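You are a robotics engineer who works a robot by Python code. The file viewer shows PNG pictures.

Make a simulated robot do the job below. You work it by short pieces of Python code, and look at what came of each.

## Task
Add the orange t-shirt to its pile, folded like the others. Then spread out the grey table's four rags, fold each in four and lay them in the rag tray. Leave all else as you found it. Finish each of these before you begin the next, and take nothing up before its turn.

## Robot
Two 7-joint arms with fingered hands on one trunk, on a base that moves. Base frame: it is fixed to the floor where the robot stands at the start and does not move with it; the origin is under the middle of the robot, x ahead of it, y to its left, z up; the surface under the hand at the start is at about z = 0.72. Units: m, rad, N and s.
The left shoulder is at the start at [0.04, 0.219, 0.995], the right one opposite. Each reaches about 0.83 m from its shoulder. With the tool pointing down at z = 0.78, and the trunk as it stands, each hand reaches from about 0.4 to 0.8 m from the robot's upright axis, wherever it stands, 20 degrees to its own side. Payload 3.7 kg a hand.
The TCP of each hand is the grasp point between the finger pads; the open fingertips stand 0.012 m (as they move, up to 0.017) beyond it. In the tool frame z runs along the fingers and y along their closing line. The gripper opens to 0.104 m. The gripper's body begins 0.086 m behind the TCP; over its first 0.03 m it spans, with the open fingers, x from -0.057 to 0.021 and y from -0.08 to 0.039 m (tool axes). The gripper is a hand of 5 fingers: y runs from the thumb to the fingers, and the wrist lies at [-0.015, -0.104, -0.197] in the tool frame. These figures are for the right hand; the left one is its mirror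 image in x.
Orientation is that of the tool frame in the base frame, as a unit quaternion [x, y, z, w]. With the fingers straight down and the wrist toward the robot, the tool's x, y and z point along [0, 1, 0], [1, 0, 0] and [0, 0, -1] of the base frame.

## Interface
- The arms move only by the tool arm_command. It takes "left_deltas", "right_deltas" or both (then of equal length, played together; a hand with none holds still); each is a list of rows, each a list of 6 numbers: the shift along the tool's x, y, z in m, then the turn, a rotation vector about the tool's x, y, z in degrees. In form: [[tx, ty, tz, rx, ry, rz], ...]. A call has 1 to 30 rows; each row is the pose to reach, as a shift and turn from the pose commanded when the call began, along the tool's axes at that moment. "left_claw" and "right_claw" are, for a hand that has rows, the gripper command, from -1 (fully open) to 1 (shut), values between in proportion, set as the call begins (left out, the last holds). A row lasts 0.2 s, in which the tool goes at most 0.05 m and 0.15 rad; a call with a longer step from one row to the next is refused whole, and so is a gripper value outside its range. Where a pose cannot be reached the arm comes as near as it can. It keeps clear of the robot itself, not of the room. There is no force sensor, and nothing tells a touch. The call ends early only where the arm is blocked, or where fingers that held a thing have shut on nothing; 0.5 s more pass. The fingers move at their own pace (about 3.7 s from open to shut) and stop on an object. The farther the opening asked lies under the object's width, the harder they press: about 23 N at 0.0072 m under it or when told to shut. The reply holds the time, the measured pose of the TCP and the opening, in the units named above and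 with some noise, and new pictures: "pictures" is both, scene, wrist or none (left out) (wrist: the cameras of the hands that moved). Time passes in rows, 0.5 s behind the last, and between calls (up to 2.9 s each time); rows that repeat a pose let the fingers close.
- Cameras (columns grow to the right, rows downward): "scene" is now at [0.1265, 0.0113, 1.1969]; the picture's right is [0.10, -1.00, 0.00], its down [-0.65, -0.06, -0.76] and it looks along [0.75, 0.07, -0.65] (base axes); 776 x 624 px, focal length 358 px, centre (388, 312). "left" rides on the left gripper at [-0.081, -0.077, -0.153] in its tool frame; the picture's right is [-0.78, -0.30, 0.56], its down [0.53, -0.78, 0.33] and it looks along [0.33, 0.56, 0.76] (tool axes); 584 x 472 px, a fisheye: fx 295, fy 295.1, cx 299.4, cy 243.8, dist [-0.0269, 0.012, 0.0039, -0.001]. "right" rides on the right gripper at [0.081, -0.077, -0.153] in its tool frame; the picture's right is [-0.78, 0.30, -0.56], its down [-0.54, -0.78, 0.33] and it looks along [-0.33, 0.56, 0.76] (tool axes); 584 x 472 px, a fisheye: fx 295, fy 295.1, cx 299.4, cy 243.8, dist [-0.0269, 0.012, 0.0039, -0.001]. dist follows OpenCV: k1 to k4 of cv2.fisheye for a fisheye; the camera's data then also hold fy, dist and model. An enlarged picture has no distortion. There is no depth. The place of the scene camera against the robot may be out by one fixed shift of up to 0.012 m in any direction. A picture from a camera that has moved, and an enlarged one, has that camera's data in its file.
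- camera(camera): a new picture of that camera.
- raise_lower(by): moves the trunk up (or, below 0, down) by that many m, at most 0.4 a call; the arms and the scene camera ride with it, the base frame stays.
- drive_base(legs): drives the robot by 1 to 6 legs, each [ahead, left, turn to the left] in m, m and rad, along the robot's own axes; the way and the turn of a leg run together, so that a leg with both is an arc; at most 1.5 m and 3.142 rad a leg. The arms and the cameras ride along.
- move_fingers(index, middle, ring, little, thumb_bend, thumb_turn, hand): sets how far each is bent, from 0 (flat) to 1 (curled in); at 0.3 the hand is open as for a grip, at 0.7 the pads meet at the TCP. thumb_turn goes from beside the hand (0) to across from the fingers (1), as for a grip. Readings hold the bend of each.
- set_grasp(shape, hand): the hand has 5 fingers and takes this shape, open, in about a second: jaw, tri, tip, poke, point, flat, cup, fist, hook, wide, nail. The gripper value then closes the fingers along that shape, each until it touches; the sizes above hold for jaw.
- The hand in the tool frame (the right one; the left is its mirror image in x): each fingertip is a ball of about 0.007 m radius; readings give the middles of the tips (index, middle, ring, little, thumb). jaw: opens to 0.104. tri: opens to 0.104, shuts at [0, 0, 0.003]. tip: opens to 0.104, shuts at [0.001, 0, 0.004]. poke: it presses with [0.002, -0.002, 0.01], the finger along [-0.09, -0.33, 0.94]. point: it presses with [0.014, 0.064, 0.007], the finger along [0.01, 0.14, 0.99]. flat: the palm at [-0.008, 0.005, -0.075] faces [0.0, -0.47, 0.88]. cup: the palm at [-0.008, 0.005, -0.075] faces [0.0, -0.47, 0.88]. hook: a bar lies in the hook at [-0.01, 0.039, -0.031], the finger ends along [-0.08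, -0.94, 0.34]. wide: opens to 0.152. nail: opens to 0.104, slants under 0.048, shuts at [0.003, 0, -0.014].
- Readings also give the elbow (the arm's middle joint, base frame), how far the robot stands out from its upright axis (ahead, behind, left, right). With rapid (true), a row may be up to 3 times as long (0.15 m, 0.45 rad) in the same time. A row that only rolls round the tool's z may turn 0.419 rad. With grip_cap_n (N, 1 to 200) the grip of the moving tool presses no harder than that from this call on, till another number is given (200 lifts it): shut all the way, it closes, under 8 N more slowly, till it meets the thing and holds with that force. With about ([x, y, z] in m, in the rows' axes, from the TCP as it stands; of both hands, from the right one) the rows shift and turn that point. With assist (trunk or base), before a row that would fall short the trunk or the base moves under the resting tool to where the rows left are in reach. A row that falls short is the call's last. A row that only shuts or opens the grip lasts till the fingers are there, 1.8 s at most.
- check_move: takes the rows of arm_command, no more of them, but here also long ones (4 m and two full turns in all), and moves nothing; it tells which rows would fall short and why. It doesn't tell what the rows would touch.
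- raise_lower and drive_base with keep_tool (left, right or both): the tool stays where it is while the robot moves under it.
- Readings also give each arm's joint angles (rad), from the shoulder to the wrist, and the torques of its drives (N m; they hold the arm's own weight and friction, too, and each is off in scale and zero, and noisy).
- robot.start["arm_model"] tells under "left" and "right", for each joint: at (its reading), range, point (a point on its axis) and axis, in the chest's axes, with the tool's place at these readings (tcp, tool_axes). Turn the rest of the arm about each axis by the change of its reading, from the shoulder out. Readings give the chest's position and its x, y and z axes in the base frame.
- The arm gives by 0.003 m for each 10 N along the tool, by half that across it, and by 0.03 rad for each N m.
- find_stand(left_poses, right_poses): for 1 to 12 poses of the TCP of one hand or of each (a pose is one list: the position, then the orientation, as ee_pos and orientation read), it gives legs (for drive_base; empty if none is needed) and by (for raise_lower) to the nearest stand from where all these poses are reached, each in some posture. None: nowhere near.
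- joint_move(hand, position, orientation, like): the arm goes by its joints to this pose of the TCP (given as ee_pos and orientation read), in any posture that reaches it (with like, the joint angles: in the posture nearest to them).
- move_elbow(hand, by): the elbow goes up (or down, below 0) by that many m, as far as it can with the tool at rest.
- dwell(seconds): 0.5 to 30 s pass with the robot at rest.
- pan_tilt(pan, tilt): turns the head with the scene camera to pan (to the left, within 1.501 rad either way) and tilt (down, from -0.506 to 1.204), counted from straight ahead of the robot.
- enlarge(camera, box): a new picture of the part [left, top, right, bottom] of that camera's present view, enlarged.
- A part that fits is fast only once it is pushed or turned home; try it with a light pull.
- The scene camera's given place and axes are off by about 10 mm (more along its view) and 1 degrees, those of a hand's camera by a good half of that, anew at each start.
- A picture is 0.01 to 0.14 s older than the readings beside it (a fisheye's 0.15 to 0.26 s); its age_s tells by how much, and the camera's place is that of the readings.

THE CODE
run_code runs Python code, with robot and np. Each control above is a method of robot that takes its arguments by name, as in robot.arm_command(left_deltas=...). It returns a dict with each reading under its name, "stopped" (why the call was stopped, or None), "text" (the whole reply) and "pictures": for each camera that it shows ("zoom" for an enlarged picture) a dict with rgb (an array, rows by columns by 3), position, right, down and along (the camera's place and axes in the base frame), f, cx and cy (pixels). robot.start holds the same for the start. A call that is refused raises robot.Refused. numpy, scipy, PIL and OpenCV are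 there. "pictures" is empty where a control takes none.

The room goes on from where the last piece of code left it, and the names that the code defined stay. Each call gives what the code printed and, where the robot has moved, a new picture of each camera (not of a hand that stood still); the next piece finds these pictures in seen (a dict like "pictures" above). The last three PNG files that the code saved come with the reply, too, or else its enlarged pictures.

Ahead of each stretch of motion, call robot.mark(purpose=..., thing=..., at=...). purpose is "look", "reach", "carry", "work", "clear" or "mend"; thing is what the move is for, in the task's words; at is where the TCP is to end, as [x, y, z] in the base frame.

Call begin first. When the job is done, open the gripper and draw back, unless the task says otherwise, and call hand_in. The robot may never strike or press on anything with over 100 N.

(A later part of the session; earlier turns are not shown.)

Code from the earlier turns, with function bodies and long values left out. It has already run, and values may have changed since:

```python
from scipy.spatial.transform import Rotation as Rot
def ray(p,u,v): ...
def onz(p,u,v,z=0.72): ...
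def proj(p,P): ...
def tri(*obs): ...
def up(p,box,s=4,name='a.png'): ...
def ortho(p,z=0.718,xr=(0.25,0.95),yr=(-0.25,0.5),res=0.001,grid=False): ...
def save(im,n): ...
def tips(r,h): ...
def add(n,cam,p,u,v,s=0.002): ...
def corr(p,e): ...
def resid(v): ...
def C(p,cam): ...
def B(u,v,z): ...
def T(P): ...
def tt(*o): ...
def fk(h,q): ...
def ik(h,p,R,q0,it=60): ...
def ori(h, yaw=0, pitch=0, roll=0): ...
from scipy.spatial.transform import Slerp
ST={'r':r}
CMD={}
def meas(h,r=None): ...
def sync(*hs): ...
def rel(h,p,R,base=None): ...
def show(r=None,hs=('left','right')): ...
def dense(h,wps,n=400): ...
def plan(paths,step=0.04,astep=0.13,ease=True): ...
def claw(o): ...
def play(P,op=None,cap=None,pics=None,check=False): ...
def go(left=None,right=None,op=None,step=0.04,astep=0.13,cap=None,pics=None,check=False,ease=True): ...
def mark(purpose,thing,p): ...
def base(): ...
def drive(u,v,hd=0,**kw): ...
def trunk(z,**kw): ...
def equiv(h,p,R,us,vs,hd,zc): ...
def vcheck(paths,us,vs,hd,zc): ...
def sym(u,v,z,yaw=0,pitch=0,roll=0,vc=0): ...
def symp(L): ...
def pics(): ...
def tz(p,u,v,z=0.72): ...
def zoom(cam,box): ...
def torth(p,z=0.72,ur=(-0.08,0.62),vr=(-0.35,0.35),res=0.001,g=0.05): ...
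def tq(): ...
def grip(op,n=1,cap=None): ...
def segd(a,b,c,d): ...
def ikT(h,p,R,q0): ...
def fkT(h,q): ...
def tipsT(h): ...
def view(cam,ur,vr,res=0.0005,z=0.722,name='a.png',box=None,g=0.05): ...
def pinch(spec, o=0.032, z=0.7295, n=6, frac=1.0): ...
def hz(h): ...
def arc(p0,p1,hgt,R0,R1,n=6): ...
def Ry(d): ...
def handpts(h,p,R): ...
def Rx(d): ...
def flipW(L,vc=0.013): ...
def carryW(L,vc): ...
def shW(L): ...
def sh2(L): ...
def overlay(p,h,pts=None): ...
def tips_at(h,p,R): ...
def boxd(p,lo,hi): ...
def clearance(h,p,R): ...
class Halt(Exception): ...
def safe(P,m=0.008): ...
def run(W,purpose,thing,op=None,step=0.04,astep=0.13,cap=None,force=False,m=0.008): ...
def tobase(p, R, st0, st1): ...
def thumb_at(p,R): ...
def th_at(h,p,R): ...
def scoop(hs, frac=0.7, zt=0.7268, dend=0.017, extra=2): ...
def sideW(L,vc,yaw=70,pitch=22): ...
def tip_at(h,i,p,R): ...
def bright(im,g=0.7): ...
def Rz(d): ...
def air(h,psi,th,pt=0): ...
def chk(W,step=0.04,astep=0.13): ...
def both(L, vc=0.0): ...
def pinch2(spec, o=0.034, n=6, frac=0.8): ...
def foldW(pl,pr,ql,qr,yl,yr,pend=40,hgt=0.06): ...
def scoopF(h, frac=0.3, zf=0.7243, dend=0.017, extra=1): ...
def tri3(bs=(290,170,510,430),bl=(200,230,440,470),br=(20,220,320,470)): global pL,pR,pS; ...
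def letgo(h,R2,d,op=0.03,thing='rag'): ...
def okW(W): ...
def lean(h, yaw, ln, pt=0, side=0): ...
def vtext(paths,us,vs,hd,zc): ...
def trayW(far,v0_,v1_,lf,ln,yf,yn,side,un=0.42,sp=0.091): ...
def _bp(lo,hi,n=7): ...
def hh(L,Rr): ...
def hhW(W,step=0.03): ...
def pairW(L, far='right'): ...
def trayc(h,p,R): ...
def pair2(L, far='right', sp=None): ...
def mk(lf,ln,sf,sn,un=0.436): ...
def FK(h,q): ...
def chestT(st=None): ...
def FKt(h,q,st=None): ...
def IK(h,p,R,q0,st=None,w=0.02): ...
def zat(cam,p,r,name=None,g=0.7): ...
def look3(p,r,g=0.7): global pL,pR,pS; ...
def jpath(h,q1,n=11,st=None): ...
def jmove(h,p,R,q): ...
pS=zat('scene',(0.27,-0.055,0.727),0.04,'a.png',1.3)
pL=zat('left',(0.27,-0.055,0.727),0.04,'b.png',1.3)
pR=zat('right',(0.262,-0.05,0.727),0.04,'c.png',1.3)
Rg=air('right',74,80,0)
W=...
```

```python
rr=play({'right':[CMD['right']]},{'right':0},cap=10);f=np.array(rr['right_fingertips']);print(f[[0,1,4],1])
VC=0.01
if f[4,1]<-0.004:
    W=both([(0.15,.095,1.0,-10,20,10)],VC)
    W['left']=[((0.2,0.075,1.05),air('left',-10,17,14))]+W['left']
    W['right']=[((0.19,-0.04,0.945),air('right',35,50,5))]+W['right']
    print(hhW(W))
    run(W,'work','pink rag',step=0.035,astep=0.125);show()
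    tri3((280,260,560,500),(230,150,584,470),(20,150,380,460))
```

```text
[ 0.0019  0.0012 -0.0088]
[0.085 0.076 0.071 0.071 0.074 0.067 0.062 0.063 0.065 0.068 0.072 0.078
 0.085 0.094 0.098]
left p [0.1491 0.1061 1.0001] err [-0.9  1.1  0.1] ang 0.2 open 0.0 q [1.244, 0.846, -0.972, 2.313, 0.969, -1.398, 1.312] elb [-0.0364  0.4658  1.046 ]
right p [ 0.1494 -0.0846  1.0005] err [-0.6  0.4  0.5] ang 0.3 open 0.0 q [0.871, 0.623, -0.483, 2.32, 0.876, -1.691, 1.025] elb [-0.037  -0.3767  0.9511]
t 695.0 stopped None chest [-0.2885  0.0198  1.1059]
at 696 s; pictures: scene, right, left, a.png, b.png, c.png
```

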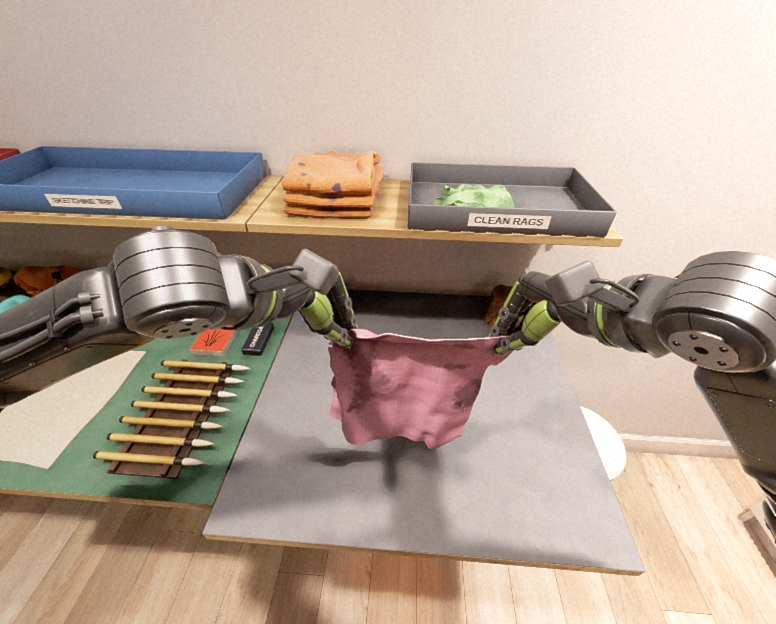

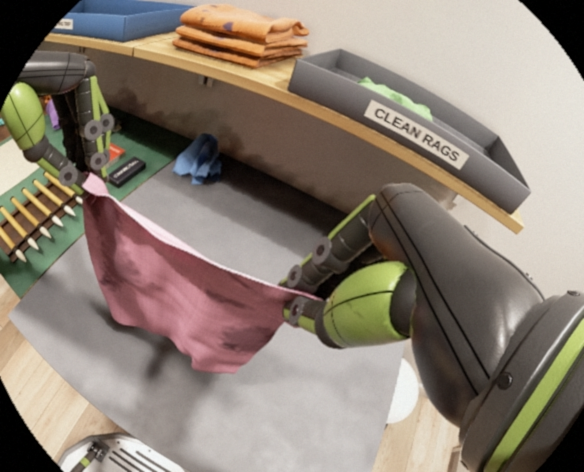

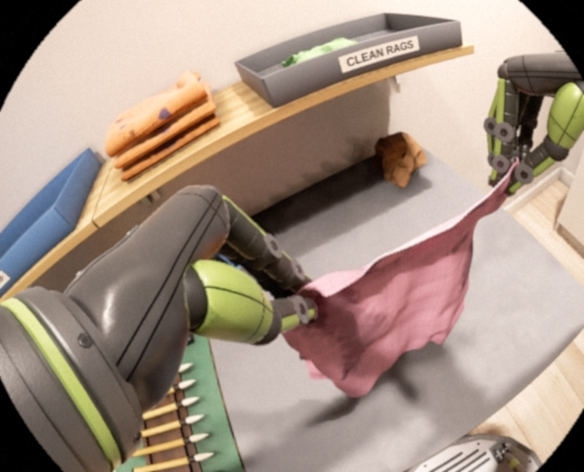

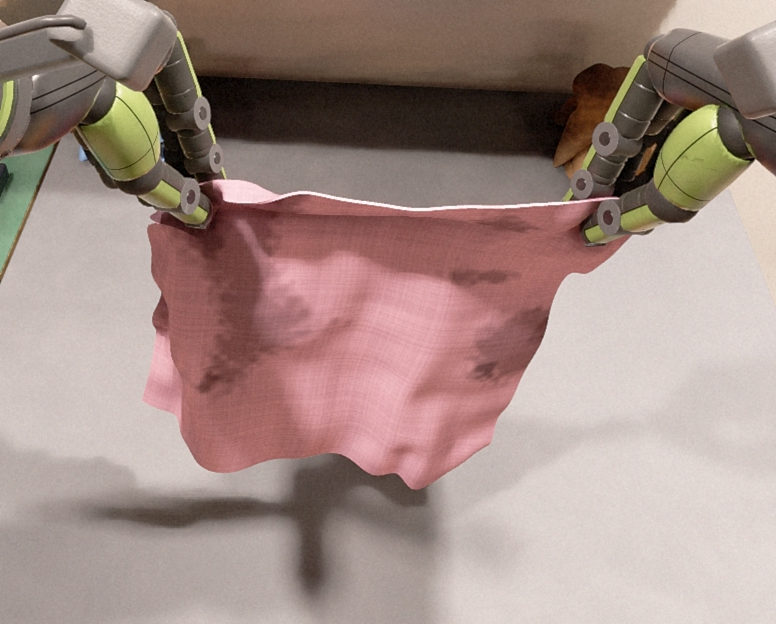

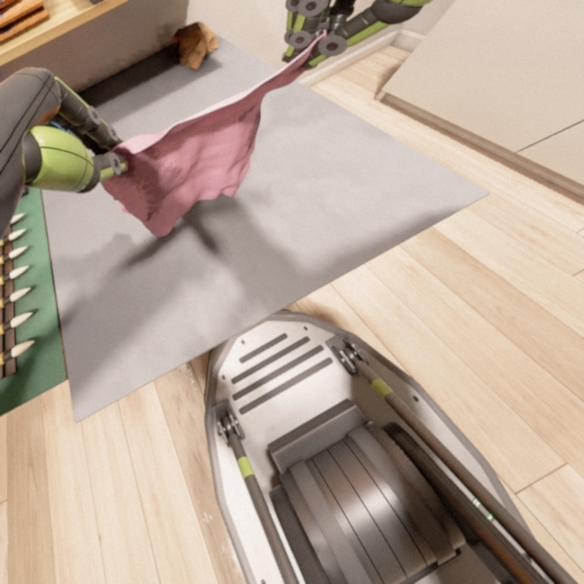

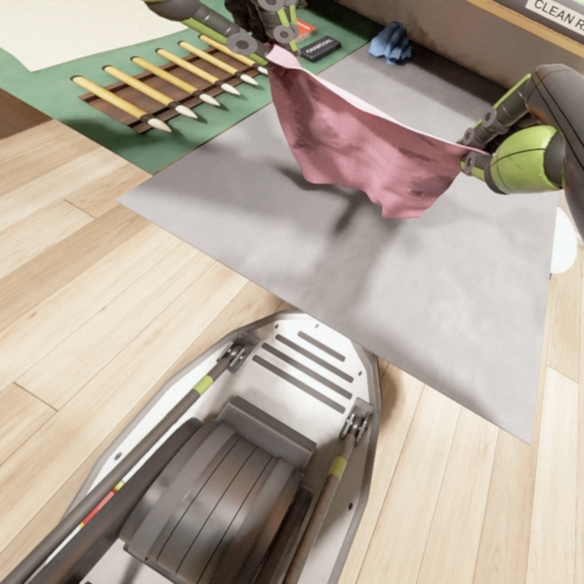

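```python
pS=zoom('scene',[320,370,490,460]);save(bright(pS['rgb'],0.9),'a.png')
pL=zoom('left',[280,220,490,410]);save(bright(pL['rgb'],0.9),'b.png')
pR=zoom('right',[70,200,300,390]);save(bright(pR['rgb'],0.9),'c.png')
```

```text
at 697 s; pictures: a.png, b.png, c.png
```

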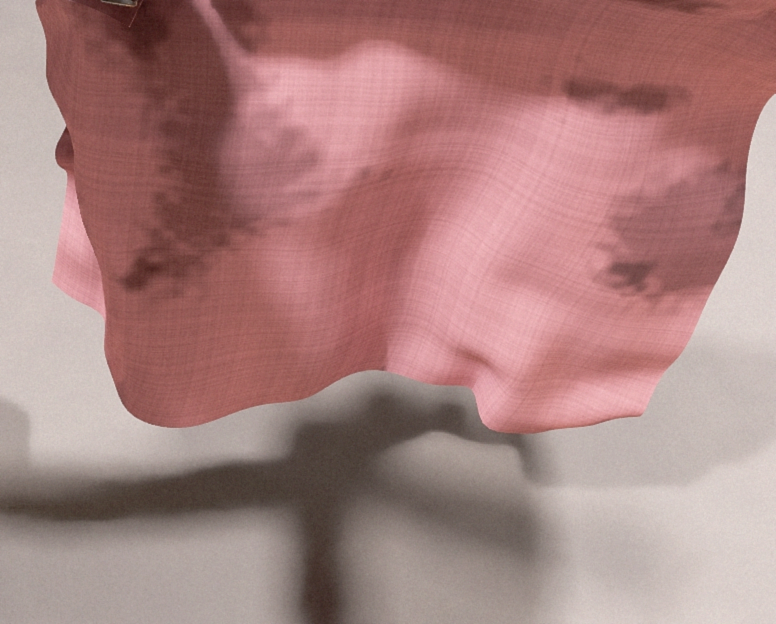

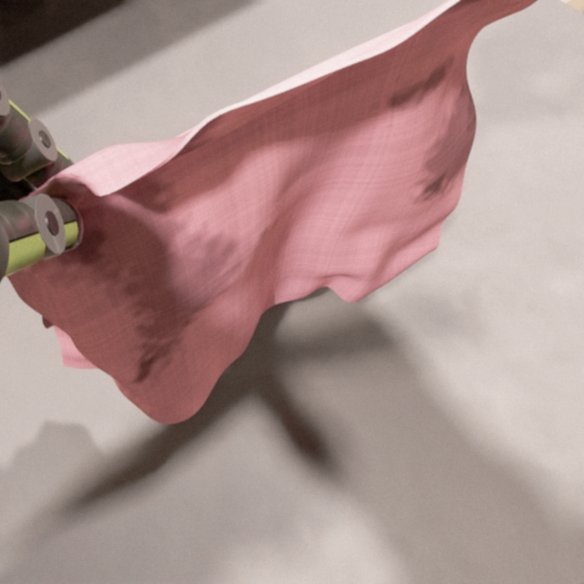

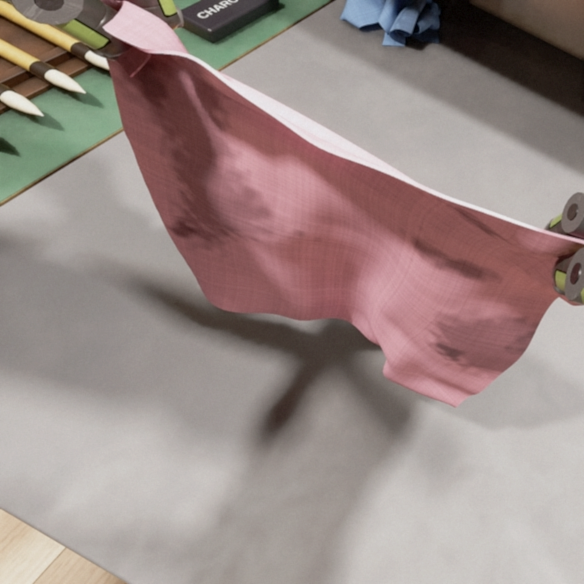

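```python
print('left corner',tt((pS,52,282),(pL,62,365)))
print('bulge',tt((pS,165,428),(pL,175,424)))
print('right corner',tt((pS,642,414),(pL,438,248),(pR,457,406)))
print('kink',tt((pS,490,430),(pL,352,303),(pR,385,375)))
print('mid',tt((pS,386,370),(pL,272,305)))
```

```text
left corner (array([0.1758, 0.1518, 0.796 ]), array([0.0015, 0.0015]))
bulge (array([0.1244, 0.1054, 0.7878]), array([0.0042, 0.0042]))
right corner (array([ 0.1401, -0.0648,  0.7918]), array([0.0011, 0.0024, 0.0014]))
kink (array([ 0.1402, -0.0125,  0.7742]), array([0.0012, 0.0023, 0.0011]))
mid (array([0.1558, 0.0271, 0.7831]), array([0.0023, 0.0023]))
at 697 s; pictures: none, as the robot has not moved
```

```python
W=both([(0.125,.095,0.972,-10,19,10),(0.13,.095,0.937,-10,18,10),(0.19,.095,0.888,-10,16,8),(0.27,.095,0.825,-10,14,7),(0.34,.095,0.768,-10,10,7),(0.378,.095,0.742,-10,8,5)],VC)
run(W,'work','pink rag',step=0.03,astep=0.1);show()
view('scene',(0.12,0.46),(-0.18,0.2),name='a.png');
```

```text
left p [0.3764 0.1049 0.7424] err [-1.6 -0.1  0.4] ang 0.3 open 0.0 q [1.098, 0.353, -1.285, 1.052, 0.806, -0.757, 0.702] elb [0.0226 0.3309 0.973 ]
right p [ 0.3776 -0.0835  0.7427] err [-0.4  1.5  0.7] ang 0.3 open 0.0 q [0.885, 0.276, -0.791, 1.066, 0.607, -0.911, 0.407] elb [-0.0016 -0.2718  0.922 ]
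t 700.2 stopped None chest [-0.287   0.0193  1.1058]
at 700 s; pictures: scene, right, left, a.png
```

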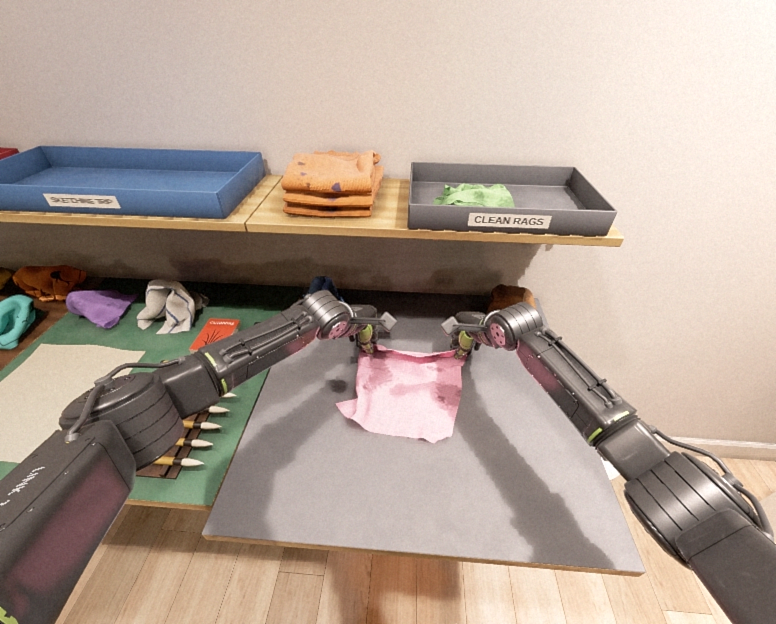

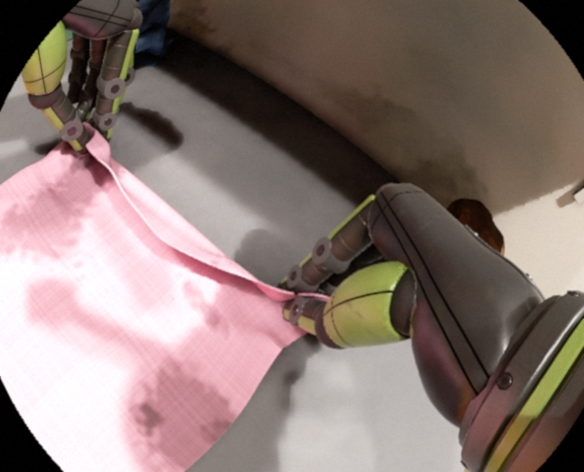

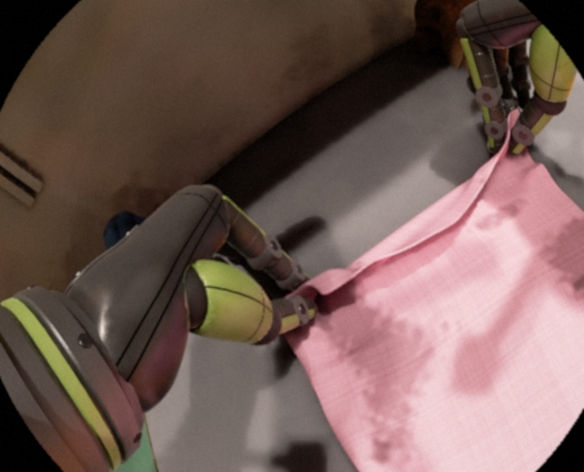

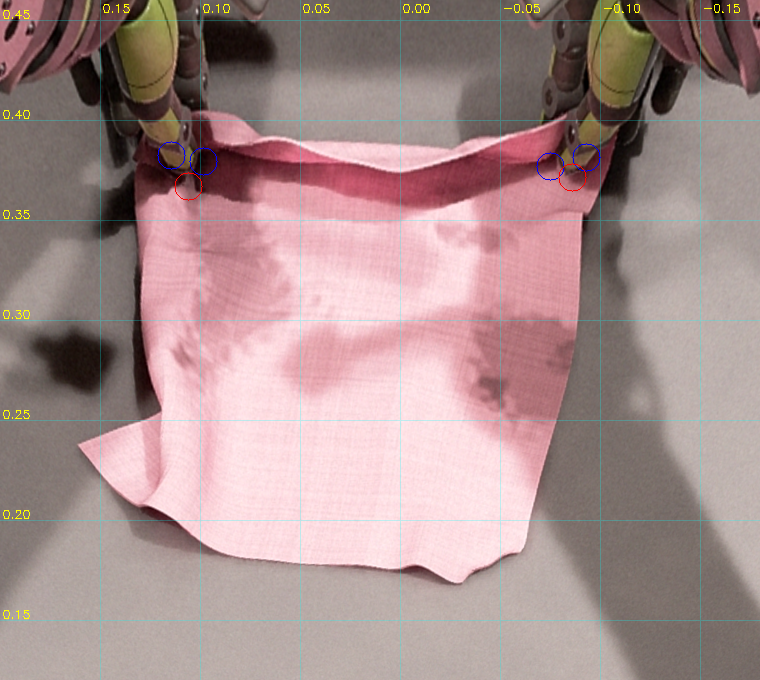

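```python
P={}
for h,s in (('left',1),('right',-1)):
    p,R=CMD[h];R2=air(h,-14,4,6);sl=Slerp([0,1],Rot.from_matrix([R,R2]))
    P[h]=[(p+np.array(d),sl(f).as_matrix()) for f,d in ((0.1,(0.002,0,0)),(0.3,(0.009,0,0)),(0.5,(0.02,s*0.002,0)),(0.7,(0.033,s*0.005,0.001)),(0.9,(0.044,s*0.01,0.005)),(1,(0.046,s*0.018,0.018)))]
print(safe(P,0.005))
mark('clear','pink rag',P['right'][-1][0]);play(P,{'left':0.03,'right':0.03})
W={h:[((0.39,VC+s*0.14,0.785),air(h,-20,4,12)),((0.29,VC+s*0.17,0.80),air(h,-28,4,8))] for h,s in (('left',1),('right',-1))}
run(W,'reach','pink rag',step=0.035);show()
view('scene',(0.12,0.46),(-0.18,0.2),name='a.png');
pL=zat('left',(0.26,0.1,0.725),0.1,'b.png',1.2);pR=zat('right',(0.27,-0.06,0.725),0.11,'c.png',1.2)
```

```text
True
left p [0.2891 0.1799 0.8004] err [-0.9 -0.1  0.4] ang 0.3 open 0.0307 q [1.077, 0.798, -1.262, 1.6, 1.028, -0.757, 0.393] elb [-0.0411  0.4533  1.001 ]
right p [ 0.2888 -0.1601  0.7991] err [-1.2 -0.1 -0.9] ang 0.2 open 0.0291 q [0.745, 0.686, -0.73, 1.595, 0.942, -0.991, 0.122] elb [-0.0669 -0.3898  0.9299]
t 703.9 stopped None chest [-0.2879  0.0195  1.1063]
at 704 s; pictures: scene, right, left, a.png, b.png, c.png
```

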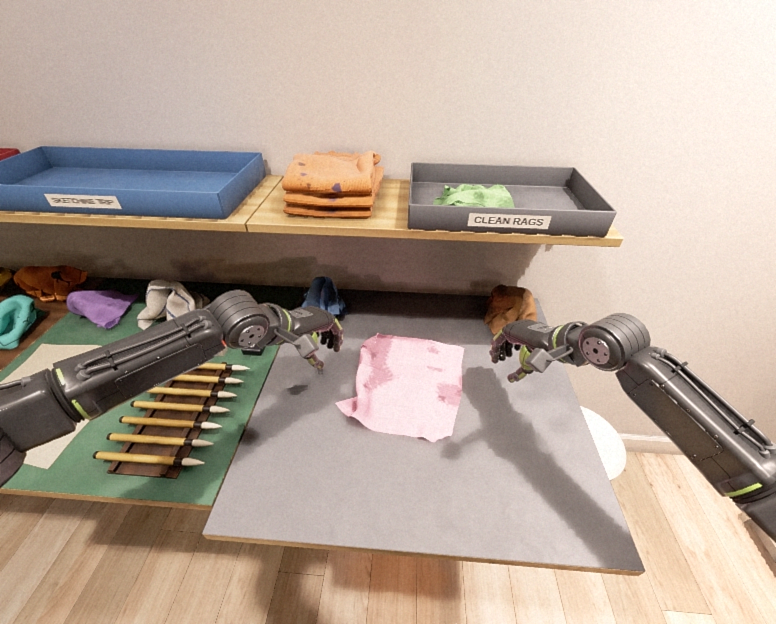

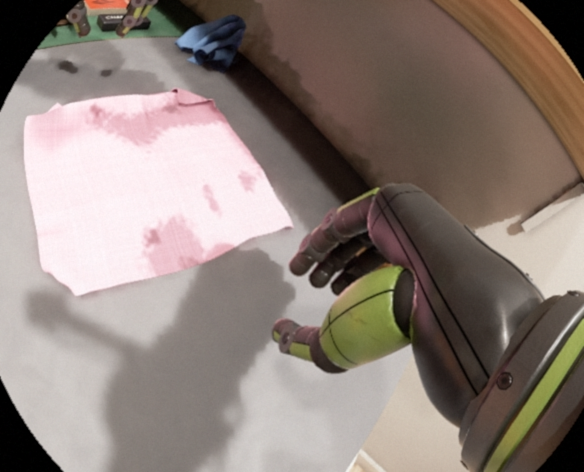

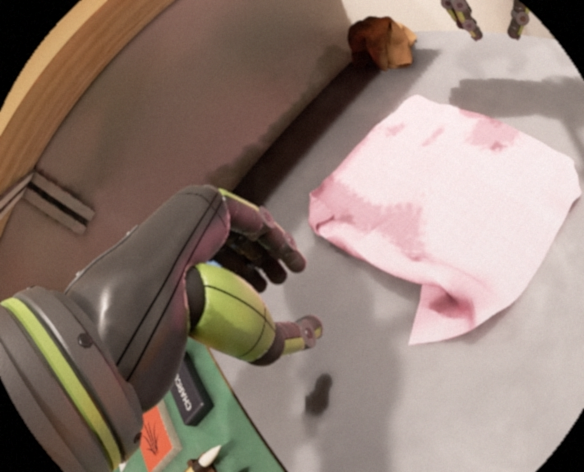

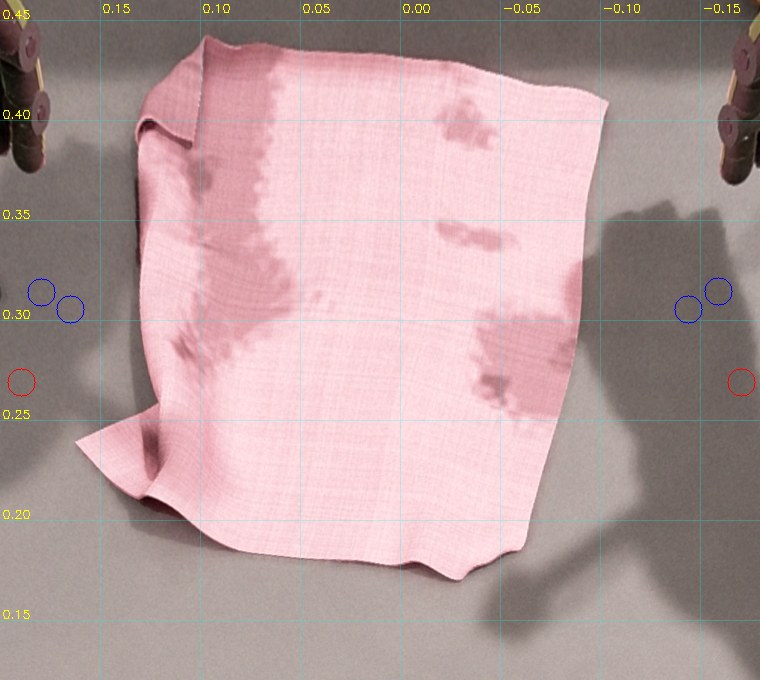

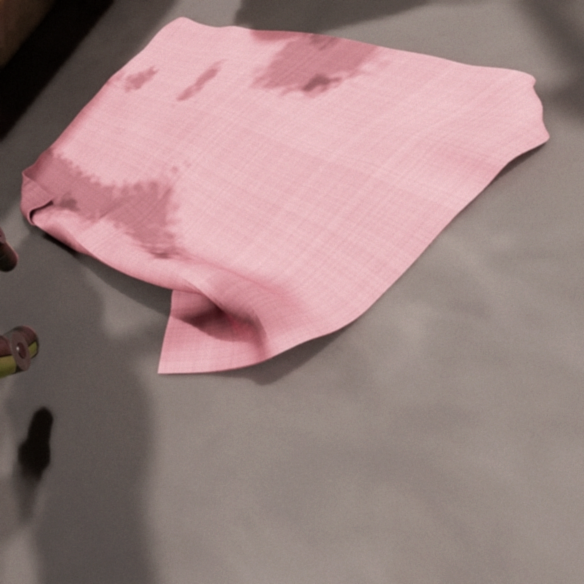

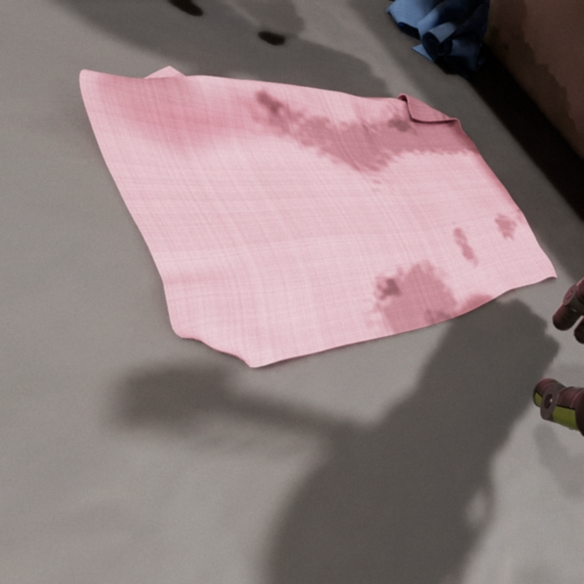

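```python
RRg=air('right',-6,2,1);prr=np.array((0.291,-0.064,0.7322))
Rs=ori('left',8,24)
a=th_at('left',(0.368,0.09,0.7295),Rs);b=th_at('left',(0.447,0.152,0.7285),Rs)
W={'right':[(prr+[0,-0.03,0.04],air('right',-14,3,4)),(prr+[0,0,0.014],RRg),(prr,RRg)],'left':[((0.35,0.125,0.785),ori('left',16,18)),(a+[-0.004,-0.003,0.016],Rs),(a,Rs)]}
print(hhW(W))
run(W,'work','pink rag',op={'right':0.036},step=0.025);show()
W={'left':[(b,Rs),(b+[0.004,0.01,0.03],Rs),((0.39,0.19,0.79),ori('left',20,14))]}
run(W,'work','pink rag',step=0.025);show()
view('scene',(0.12,0.48),(-0.18,0.22),name='a.png');pL=zat('left',(0.41,0.12,0.725),0.06,'b.png',1.1)
```

```text
[ 0.202  0.128  0.059  0.    -0.015 -0.011]
left p [0.3874 0.0885 0.7412] err [-0.4  0.7 -0.3] ang 0.2 open 0.0307 q [0.883, 0.305, -1.134, 1.187, 0.023, -0.724, 1.072] elb [-0.0074  0.3169  0.9178]
right p [ 0.2908 -0.0638  0.733 ] err [-0.2  0.2  0.8] ang 0.3 open 0.0349 q [0.735, 0.328, -0.848, 1.468, 0.356, -1.216, 0.698] elb [-0.0352 -0.2871  0.8891]
t 706.5 stopped None chest [-0.2877  0.0195  1.1061]
left p [0.3902 0.1911 0.7892] err [ 0.2  1.1 -0.8] ang 0.1 open 0.0307 q [1.187, 0.6, -1.393, 1.206, 0.927, -0.571, 0.468] elb [0.0033 0.4024 1.0071]
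right p [ 0.2908 -0.0637  0.7327] err [-0.2  0.3  0.5] ang 0.2 open 0.0368 q [0.735, 0.328, -0.848, 1.468, 0.356, -1.216, 0.698] elb [-0.0351 -0.287   0.8879]
t 709.4 stopped None chest [-0.2875  0.0202  1.1054]
at 709 s; pictures: scene, right, left, a.png, b.png
```

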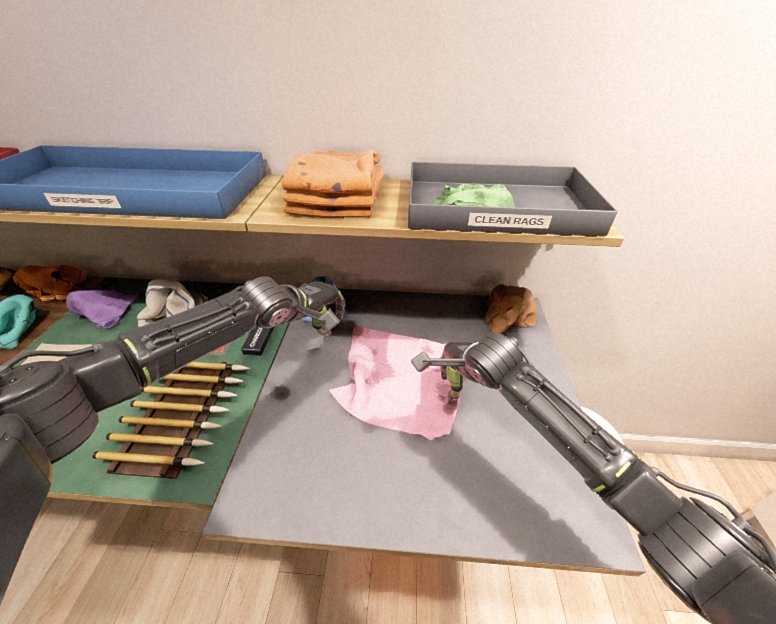

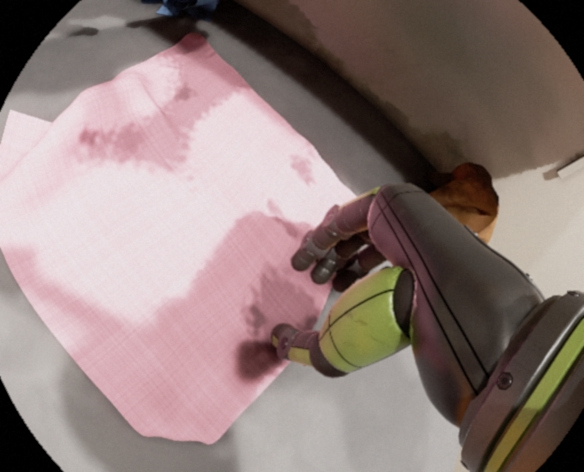

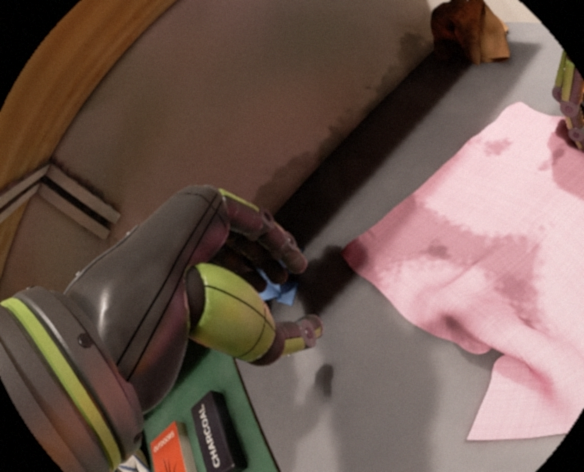

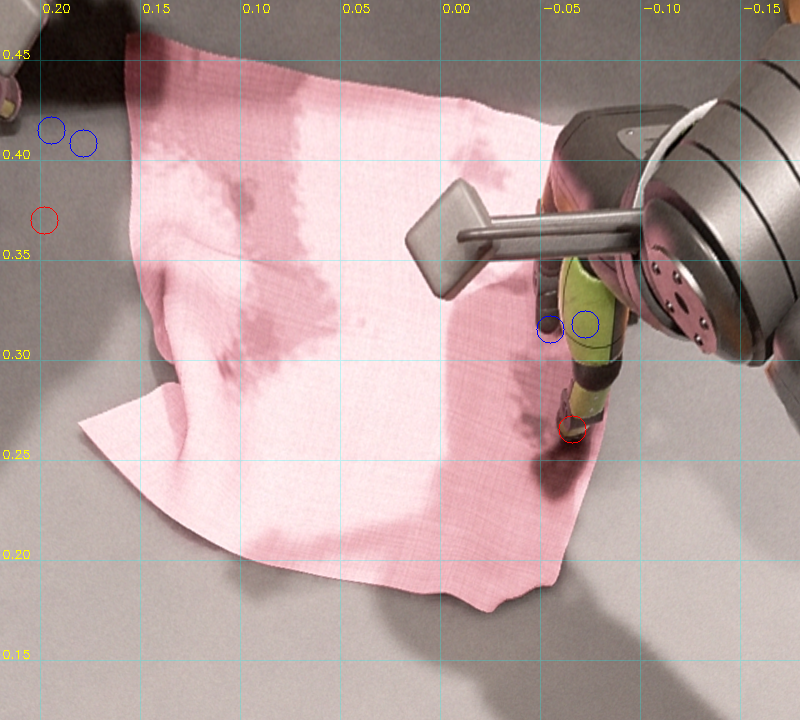

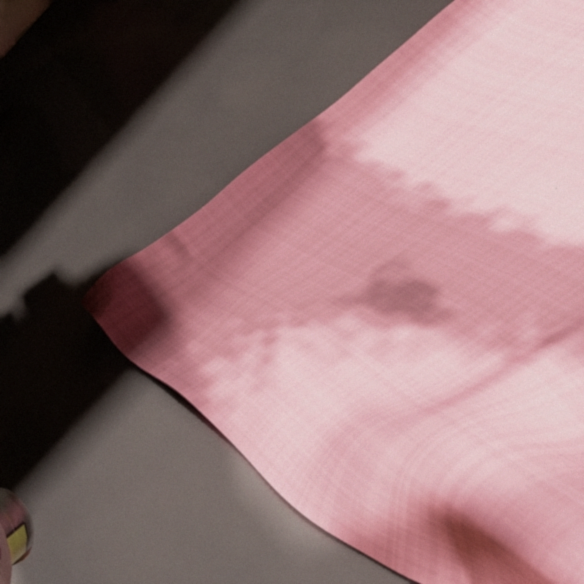

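```python
_run0=run
def run(W,purpose,thing,hm=0.0,**kw):
    P=plan(W,kw.get('step',0.04),kw.get('astep',0.13));n=len(next(iter(P.values())))
    d=min(hh(P['left'][i] if 'left' in P else CMD['left'],P['right'][i] if 'right' in P else CMD['right']) for i in range(n))
    if d<hm: print('HANDS',round(d,3));raise Halt('hands')
    return _run0(W,purpose,thing,**kw)
Rs=ori('left',25,22)
a=th_at('left',(0.264,0.163,0.7262),Rs);b=th_at('left',(0.208,0.17,0.7262),Rs)
run({'left':[(a+[0.03,0.008,0.04],ori('left',24,19)),(a+[0.002,0,0.012],Rs),(a,Rs)]},'work','pink rag',step=0.03);show(hs=('left',))
run({'left':[(b,Rs),(b+[0,0.004,0.014],Rs),((0.27,0.2,0.785),ori('left',26,12))]},'work','pink rag',step=0.02);show()
view('scene',(0.12,0.48),(-0.18,0.22),name='a.png');pL=zat('left',(0.32,0.13,0.725),0.1,'b.png',1.1)
```

```text
left p [0.2815 0.1557 0.7379] err [-1.1  0.7  0.4] ang 0.3 open 0.0307 q [0.812, 0.763, -1.241, 1.655, 0.278, -0.532, 0.897] elb [-0.0705  0.4442  0.9439]
t 710.9 stopped None chest [-0.2883  0.0202  1.1055]
left p [0.2699 0.2006 0.7843] err [-0.1  0.6 -0.7] ang 0.4 open 0.0314 q [1.045, 0.899, -1.346, 1.737, 0.761, -0.667, 0.627] elb [-0.0646  0.4749  1.0032]
right p [ 0.2908 -0.0632  0.7324] err [-0.2  0.8  0.2] ang 0.1 open 0.033 q [0.733, 0.328, -0.85, 1.466, 0.354, -1.213, 0.698] elb [-0.0362 -0.2872  0.888 ]
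t 713.8 stopped None chest [-0.2879  0.0204  1.1057]
at 714 s; pictures: scene, left, a.png, b.png
```

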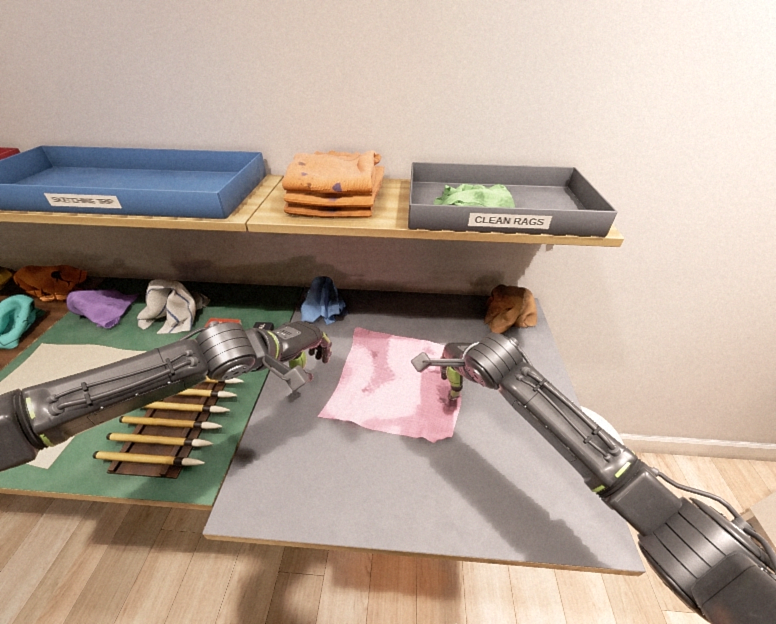

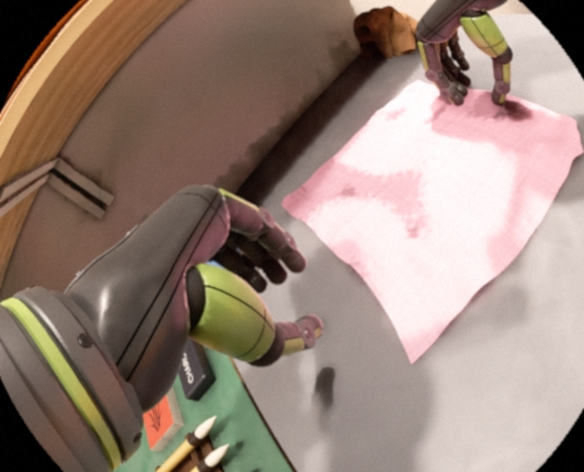

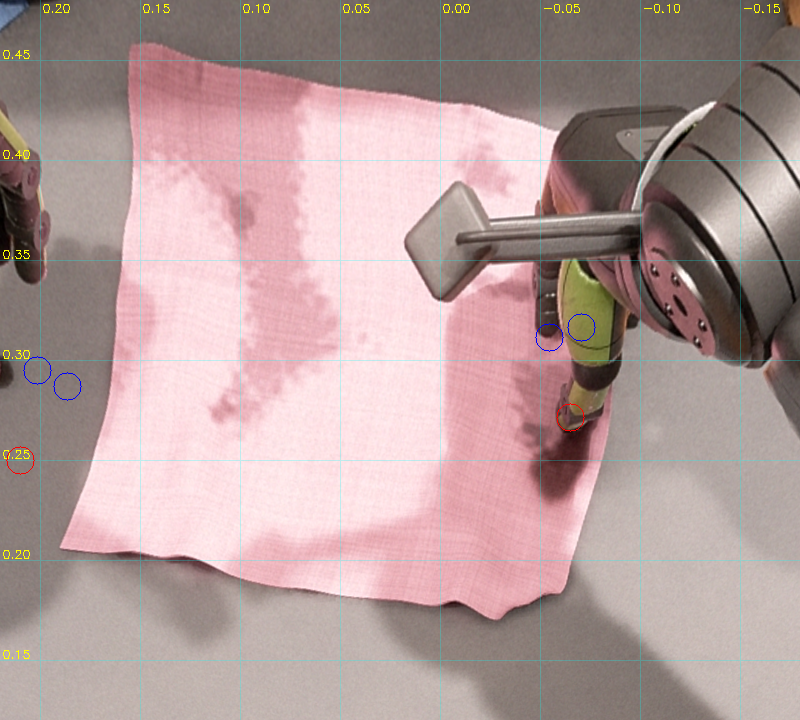

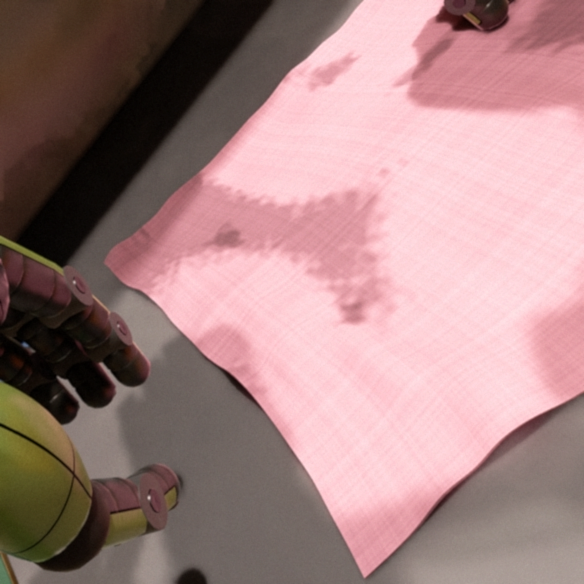

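```python
RLg=air('left',-22,2,1);RRg=air('right',-5,2,1)
pl=np.array((0.334,0.138,0.7292));prr=np.array((0.3005,-0.067,0.7318))
W={'left':[(pl+[-0.02,0.02,0.04],air('left',-23,2,5)),(pl+[0,0,0.018],RLg)],'right':[(CMD['right'][0]+[0.003,0,0.014],RRg),(prr+[0,0,0.018],RRg)]}
print(hhW(W))
run(W,'reach','pink rag',op={'left':0.042,'right':0.042},step=0.02);show()
view('scene',(0.12,0.48),(-0.18,0.22),name='a.png');print(tipsT('left')[[0,1,4]],tipsT('right')[[0,1,4]])
```

```text
[0.094 0.057 0.029 0.021]
left p [0.334  0.1381 0.747 ] err [-0.   0.1 -0.2] ang 0.6 open 0.0416 q [1.148, 0.511, -1.386, 1.253, 0.974, -0.803, 0.482] elb [0.0118 0.3774 0.9909]
right p [ 0.3004 -0.0667  0.7499] err [-0.1  0.3  0.1] ang 0.3 open 0.0422 q [0.78, 0.33, -0.853, 1.463, 0.379, -1.246, 0.707] elb [-0.0261 -0.2882  0.8978]
t 715.7 stopped None chest [-0.2872  0.0201  1.1046]
[[0.3579 0.1223 0.7438]
 [0.3639 0.1379 0.7437]
 [0.3077 0.1493 0.7431]] [[ 0.3278 -0.0575  0.7472]
 [ 0.3289 -0.0746  0.7454]
 [ 0.2714 -0.0686  0.7463]]
at 716 s; pictures: scene, right, left, a.png
```

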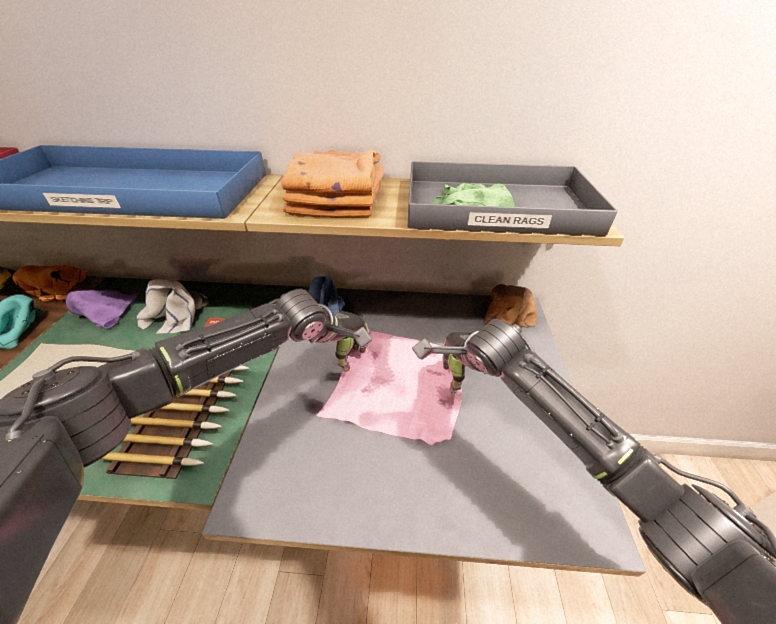

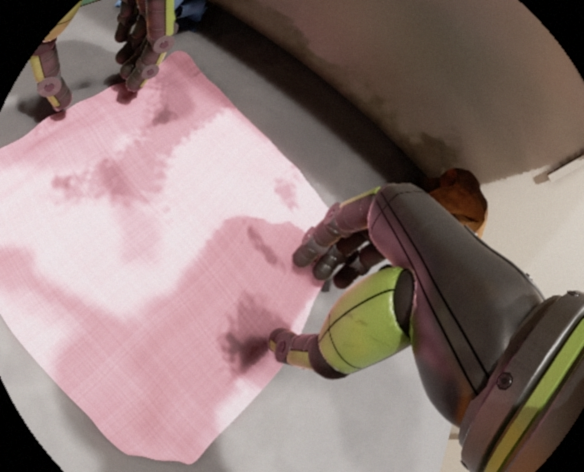

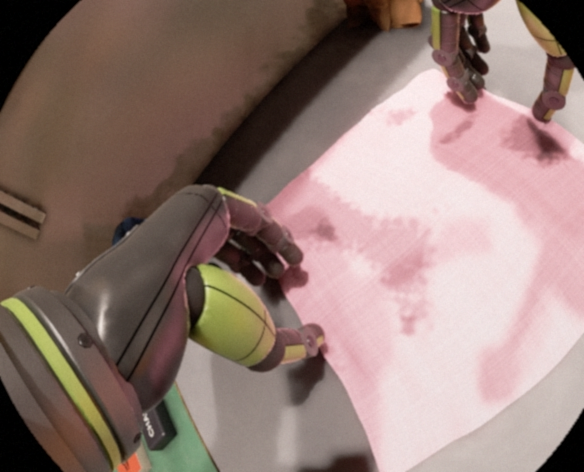

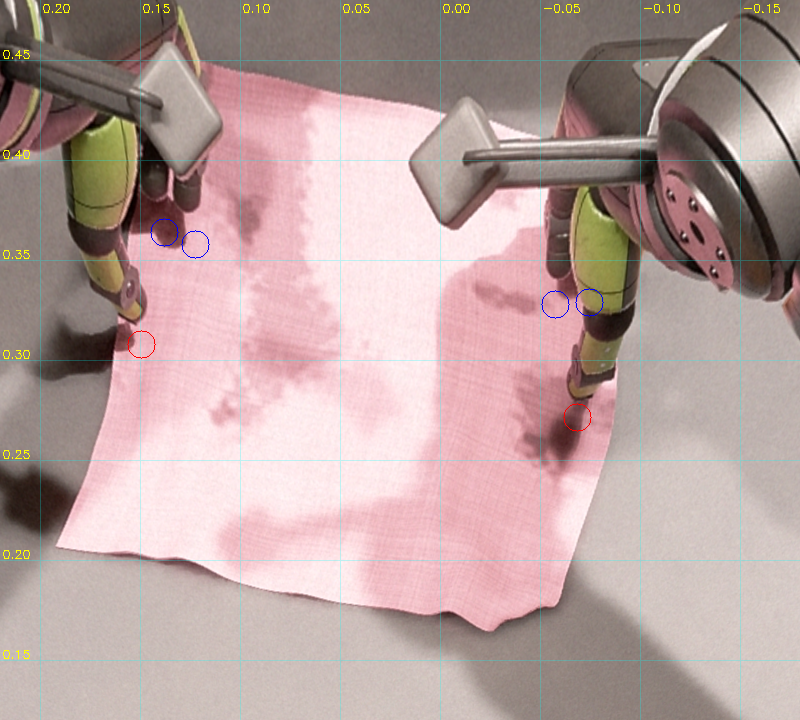

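```python
pinch2({'left':(0.333,0.138,0.7288,RLg,0),'right':(0.2935,-0.067,0.7318,RRg,0)},o=0.042,n=6)
if all(np.array(ST['r'][h+'_fingertips'])[4,1]<-0.005 for h in('left','right')):
    W={'left':[((0.322,0.136,0.795),air('left',-17,6,6)),((0.305,0.132,0.852),air('left',-13,9,12))],'right':[((0.298,-0.071,0.797),air('right',-9,6,6)),((0.302,-0.077,0.853),air('right',-13,9,12))]}
    run(W,'work','pink rag',step=0.025);show()
tri3((320,290,500,430),(230,150,584,470),(20,150,380,460))
```

```text
{'left': array([-0.5, -0.5,  1.2]), 'right': array([-0.5,  0.4,  1. ])}
left [0.333  0.138  0.7288] y idx/mid/thumb [ 0.0059  0.003  -0.0086]
right [ 0.2935 -0.067   0.7318] y idx/mid/thumb [ 0.0055  0.0039 -0.0091]
left p [0.3043 0.1322 0.852 ] err [-0.7  0.2  0. ] ang 0.6 open 0.0 q [1.154, 0.703, -1.271, 1.702, 0.717, -0.929, 0.962] elb [-0.0159  0.4297  1.0086]
right p [ 0.302  -0.0768  0.8532] err [-0.   0.2  0.2] ang 0.4 open 0.0 q [0.791, 0.469, -0.716, 1.707, 0.55, -1.192, 0.62] elb [-0.0336 -0.3312  0.9139]
t 722.0 stopped None chest [-0.2877  0.0199  1.1055]
at 723 s; pictures: scene, right, left, a.png, b.png, c.png
```

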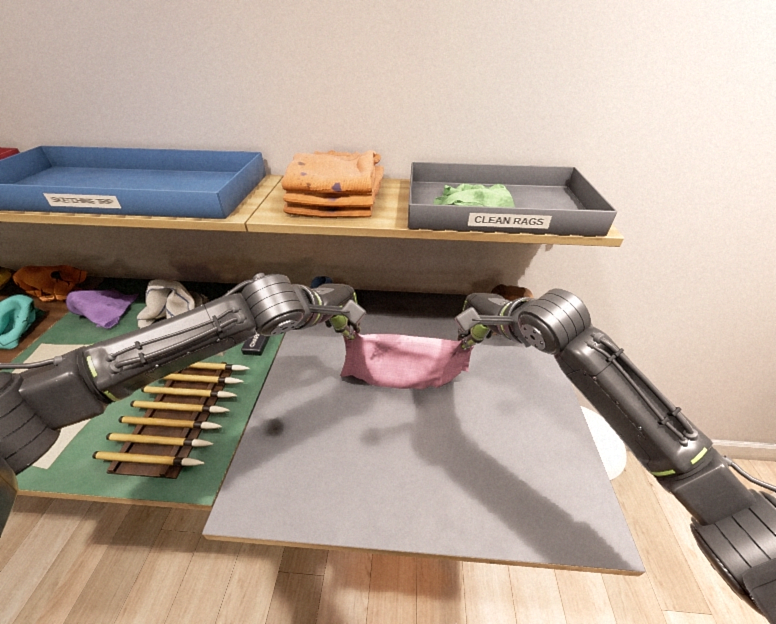

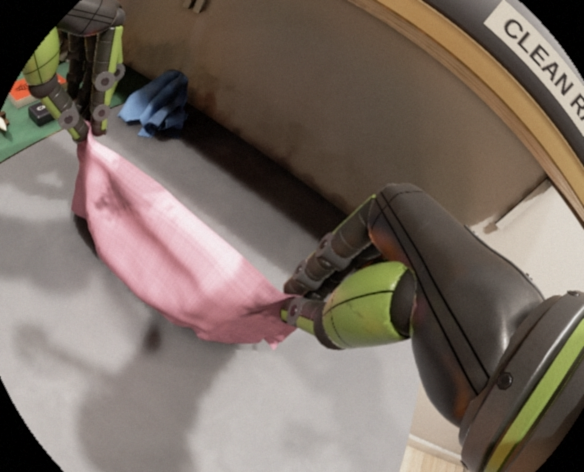

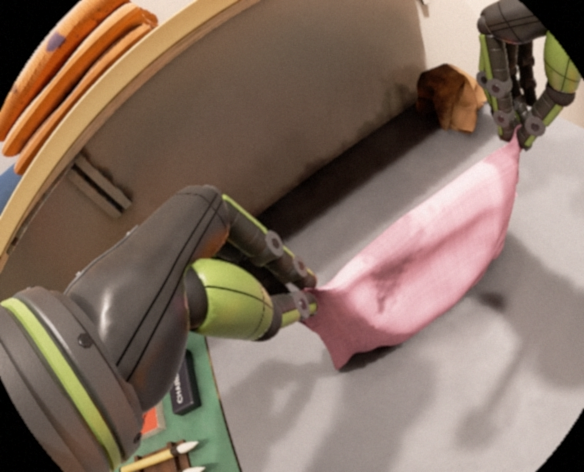

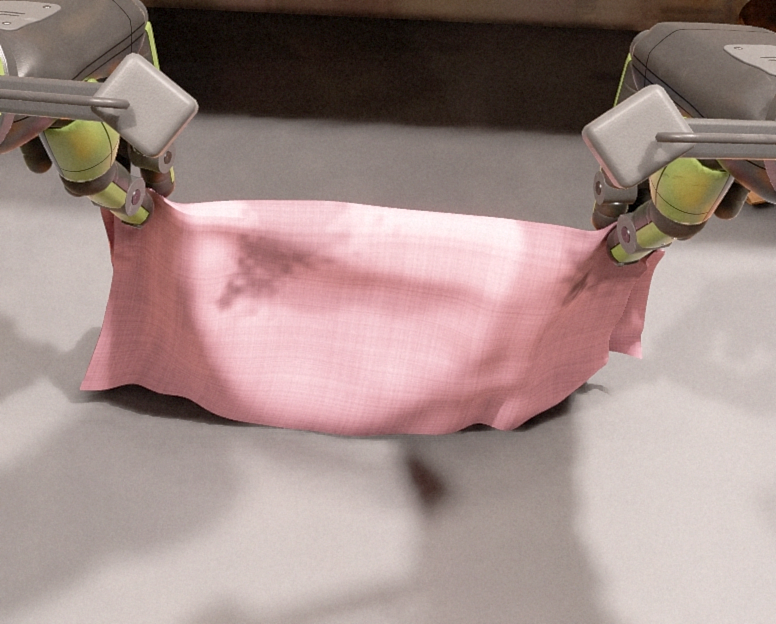

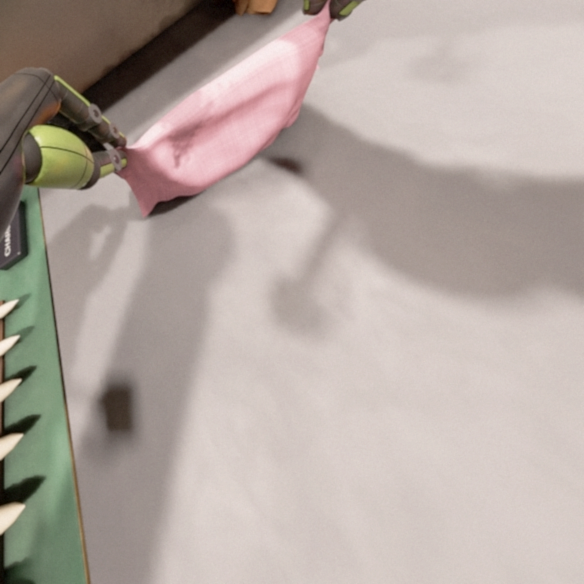

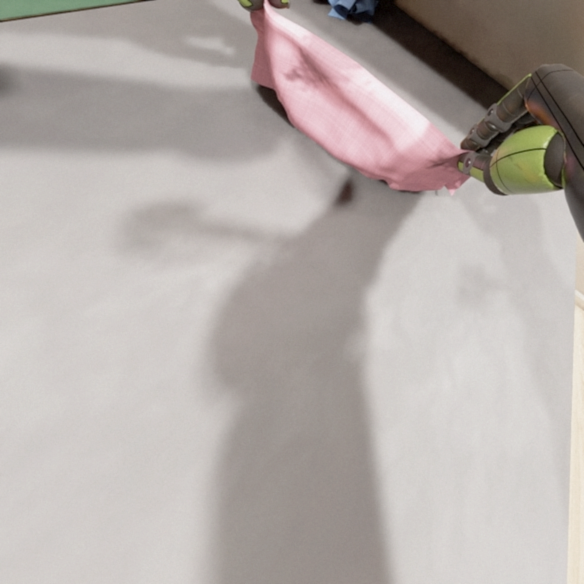

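```python
print('left corner',tt((pS,80,390),(pL,144,218),(pR,251,77)))
print('kink',tt((pS,508,430),(pR,398,191)),tt((pS,508,430),(pL,290,126)))
print('right corner',tt((pS,608,365),(pR,437,193)),'far right',tt((pS,641,358),(pR,452,195)))
for z in (0.72,0.73,0.74): p=tz(pS,370,436,z);print(z,p,proj(pL,B(*p)),proj(pR,B(*p)))
```

```text
left corner (array([0.3   , 0.166 , 0.7239]), array([0.001 , 0.0034, 0.0043]))
kink (array([ 0.2998, -0.0436,  0.7114]), array([0.0027, 0.0027])) (array([ 0.2924, -0.0389,  0.7199]), array([0.0017, 0.0017]))
right corner (array([ 0.3012, -0.0816,  0.7629]), array([0.0003, 0.0003])) far right (array([ 0.3132, -0.0991,  0.7552]), array([0.0002, 0.0002]))
0.72 [0.2854 0.0253 0.72  ] [[247.888  160.7771]] [[340.9276 162.7212]]
0.73 [0.2777 0.0254 0.73  ] [[252.9119 162.2553]] [[335.6924 164.2461]]
0.74 [0.27   0.0255 0.74  ] [[258.4802 163.8935]] [[329.882  165.9385]]
at 723 s; pictures: none, as the robot has not moved
```

```python
VC=0.0275
W=both([(0.27,.106,0.852,-13,9,16),(0.232,.106,0.829,-13,9,22),(0.194,.106,0.79,-13,8,28),(0.168,.106,0.744,-13,6,33)],VC)
run(W,'work','pink rag',step=0.022);show()
view('scene',(0.1,0.36),(-0.16,0.2),name='a.png');
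```

```text
left p [0.167  0.1328 0.7443] err [-1.  -0.7  0.3] ang 0.4 open 0.0 q [0.471, 0.838, -1.244, 2.065, -0.534, -0.892, 1.592] elb [-0.1428  0.4619  0.908 ]
right p [ 0.1671 -0.0776  0.744 ] err [-0.9  0.9  0. ] ang 0.2 open 0.0 q [0.038, 0.552, -0.686, 2.059, -0.387, -0.73, 1.012] elb [-0.2232 -0.3548  0.8301]
t 726.9 stopped None chest [-0.2899  0.0198  1.1058]
at 727 s; pictures: scene, right, left, a.png
```

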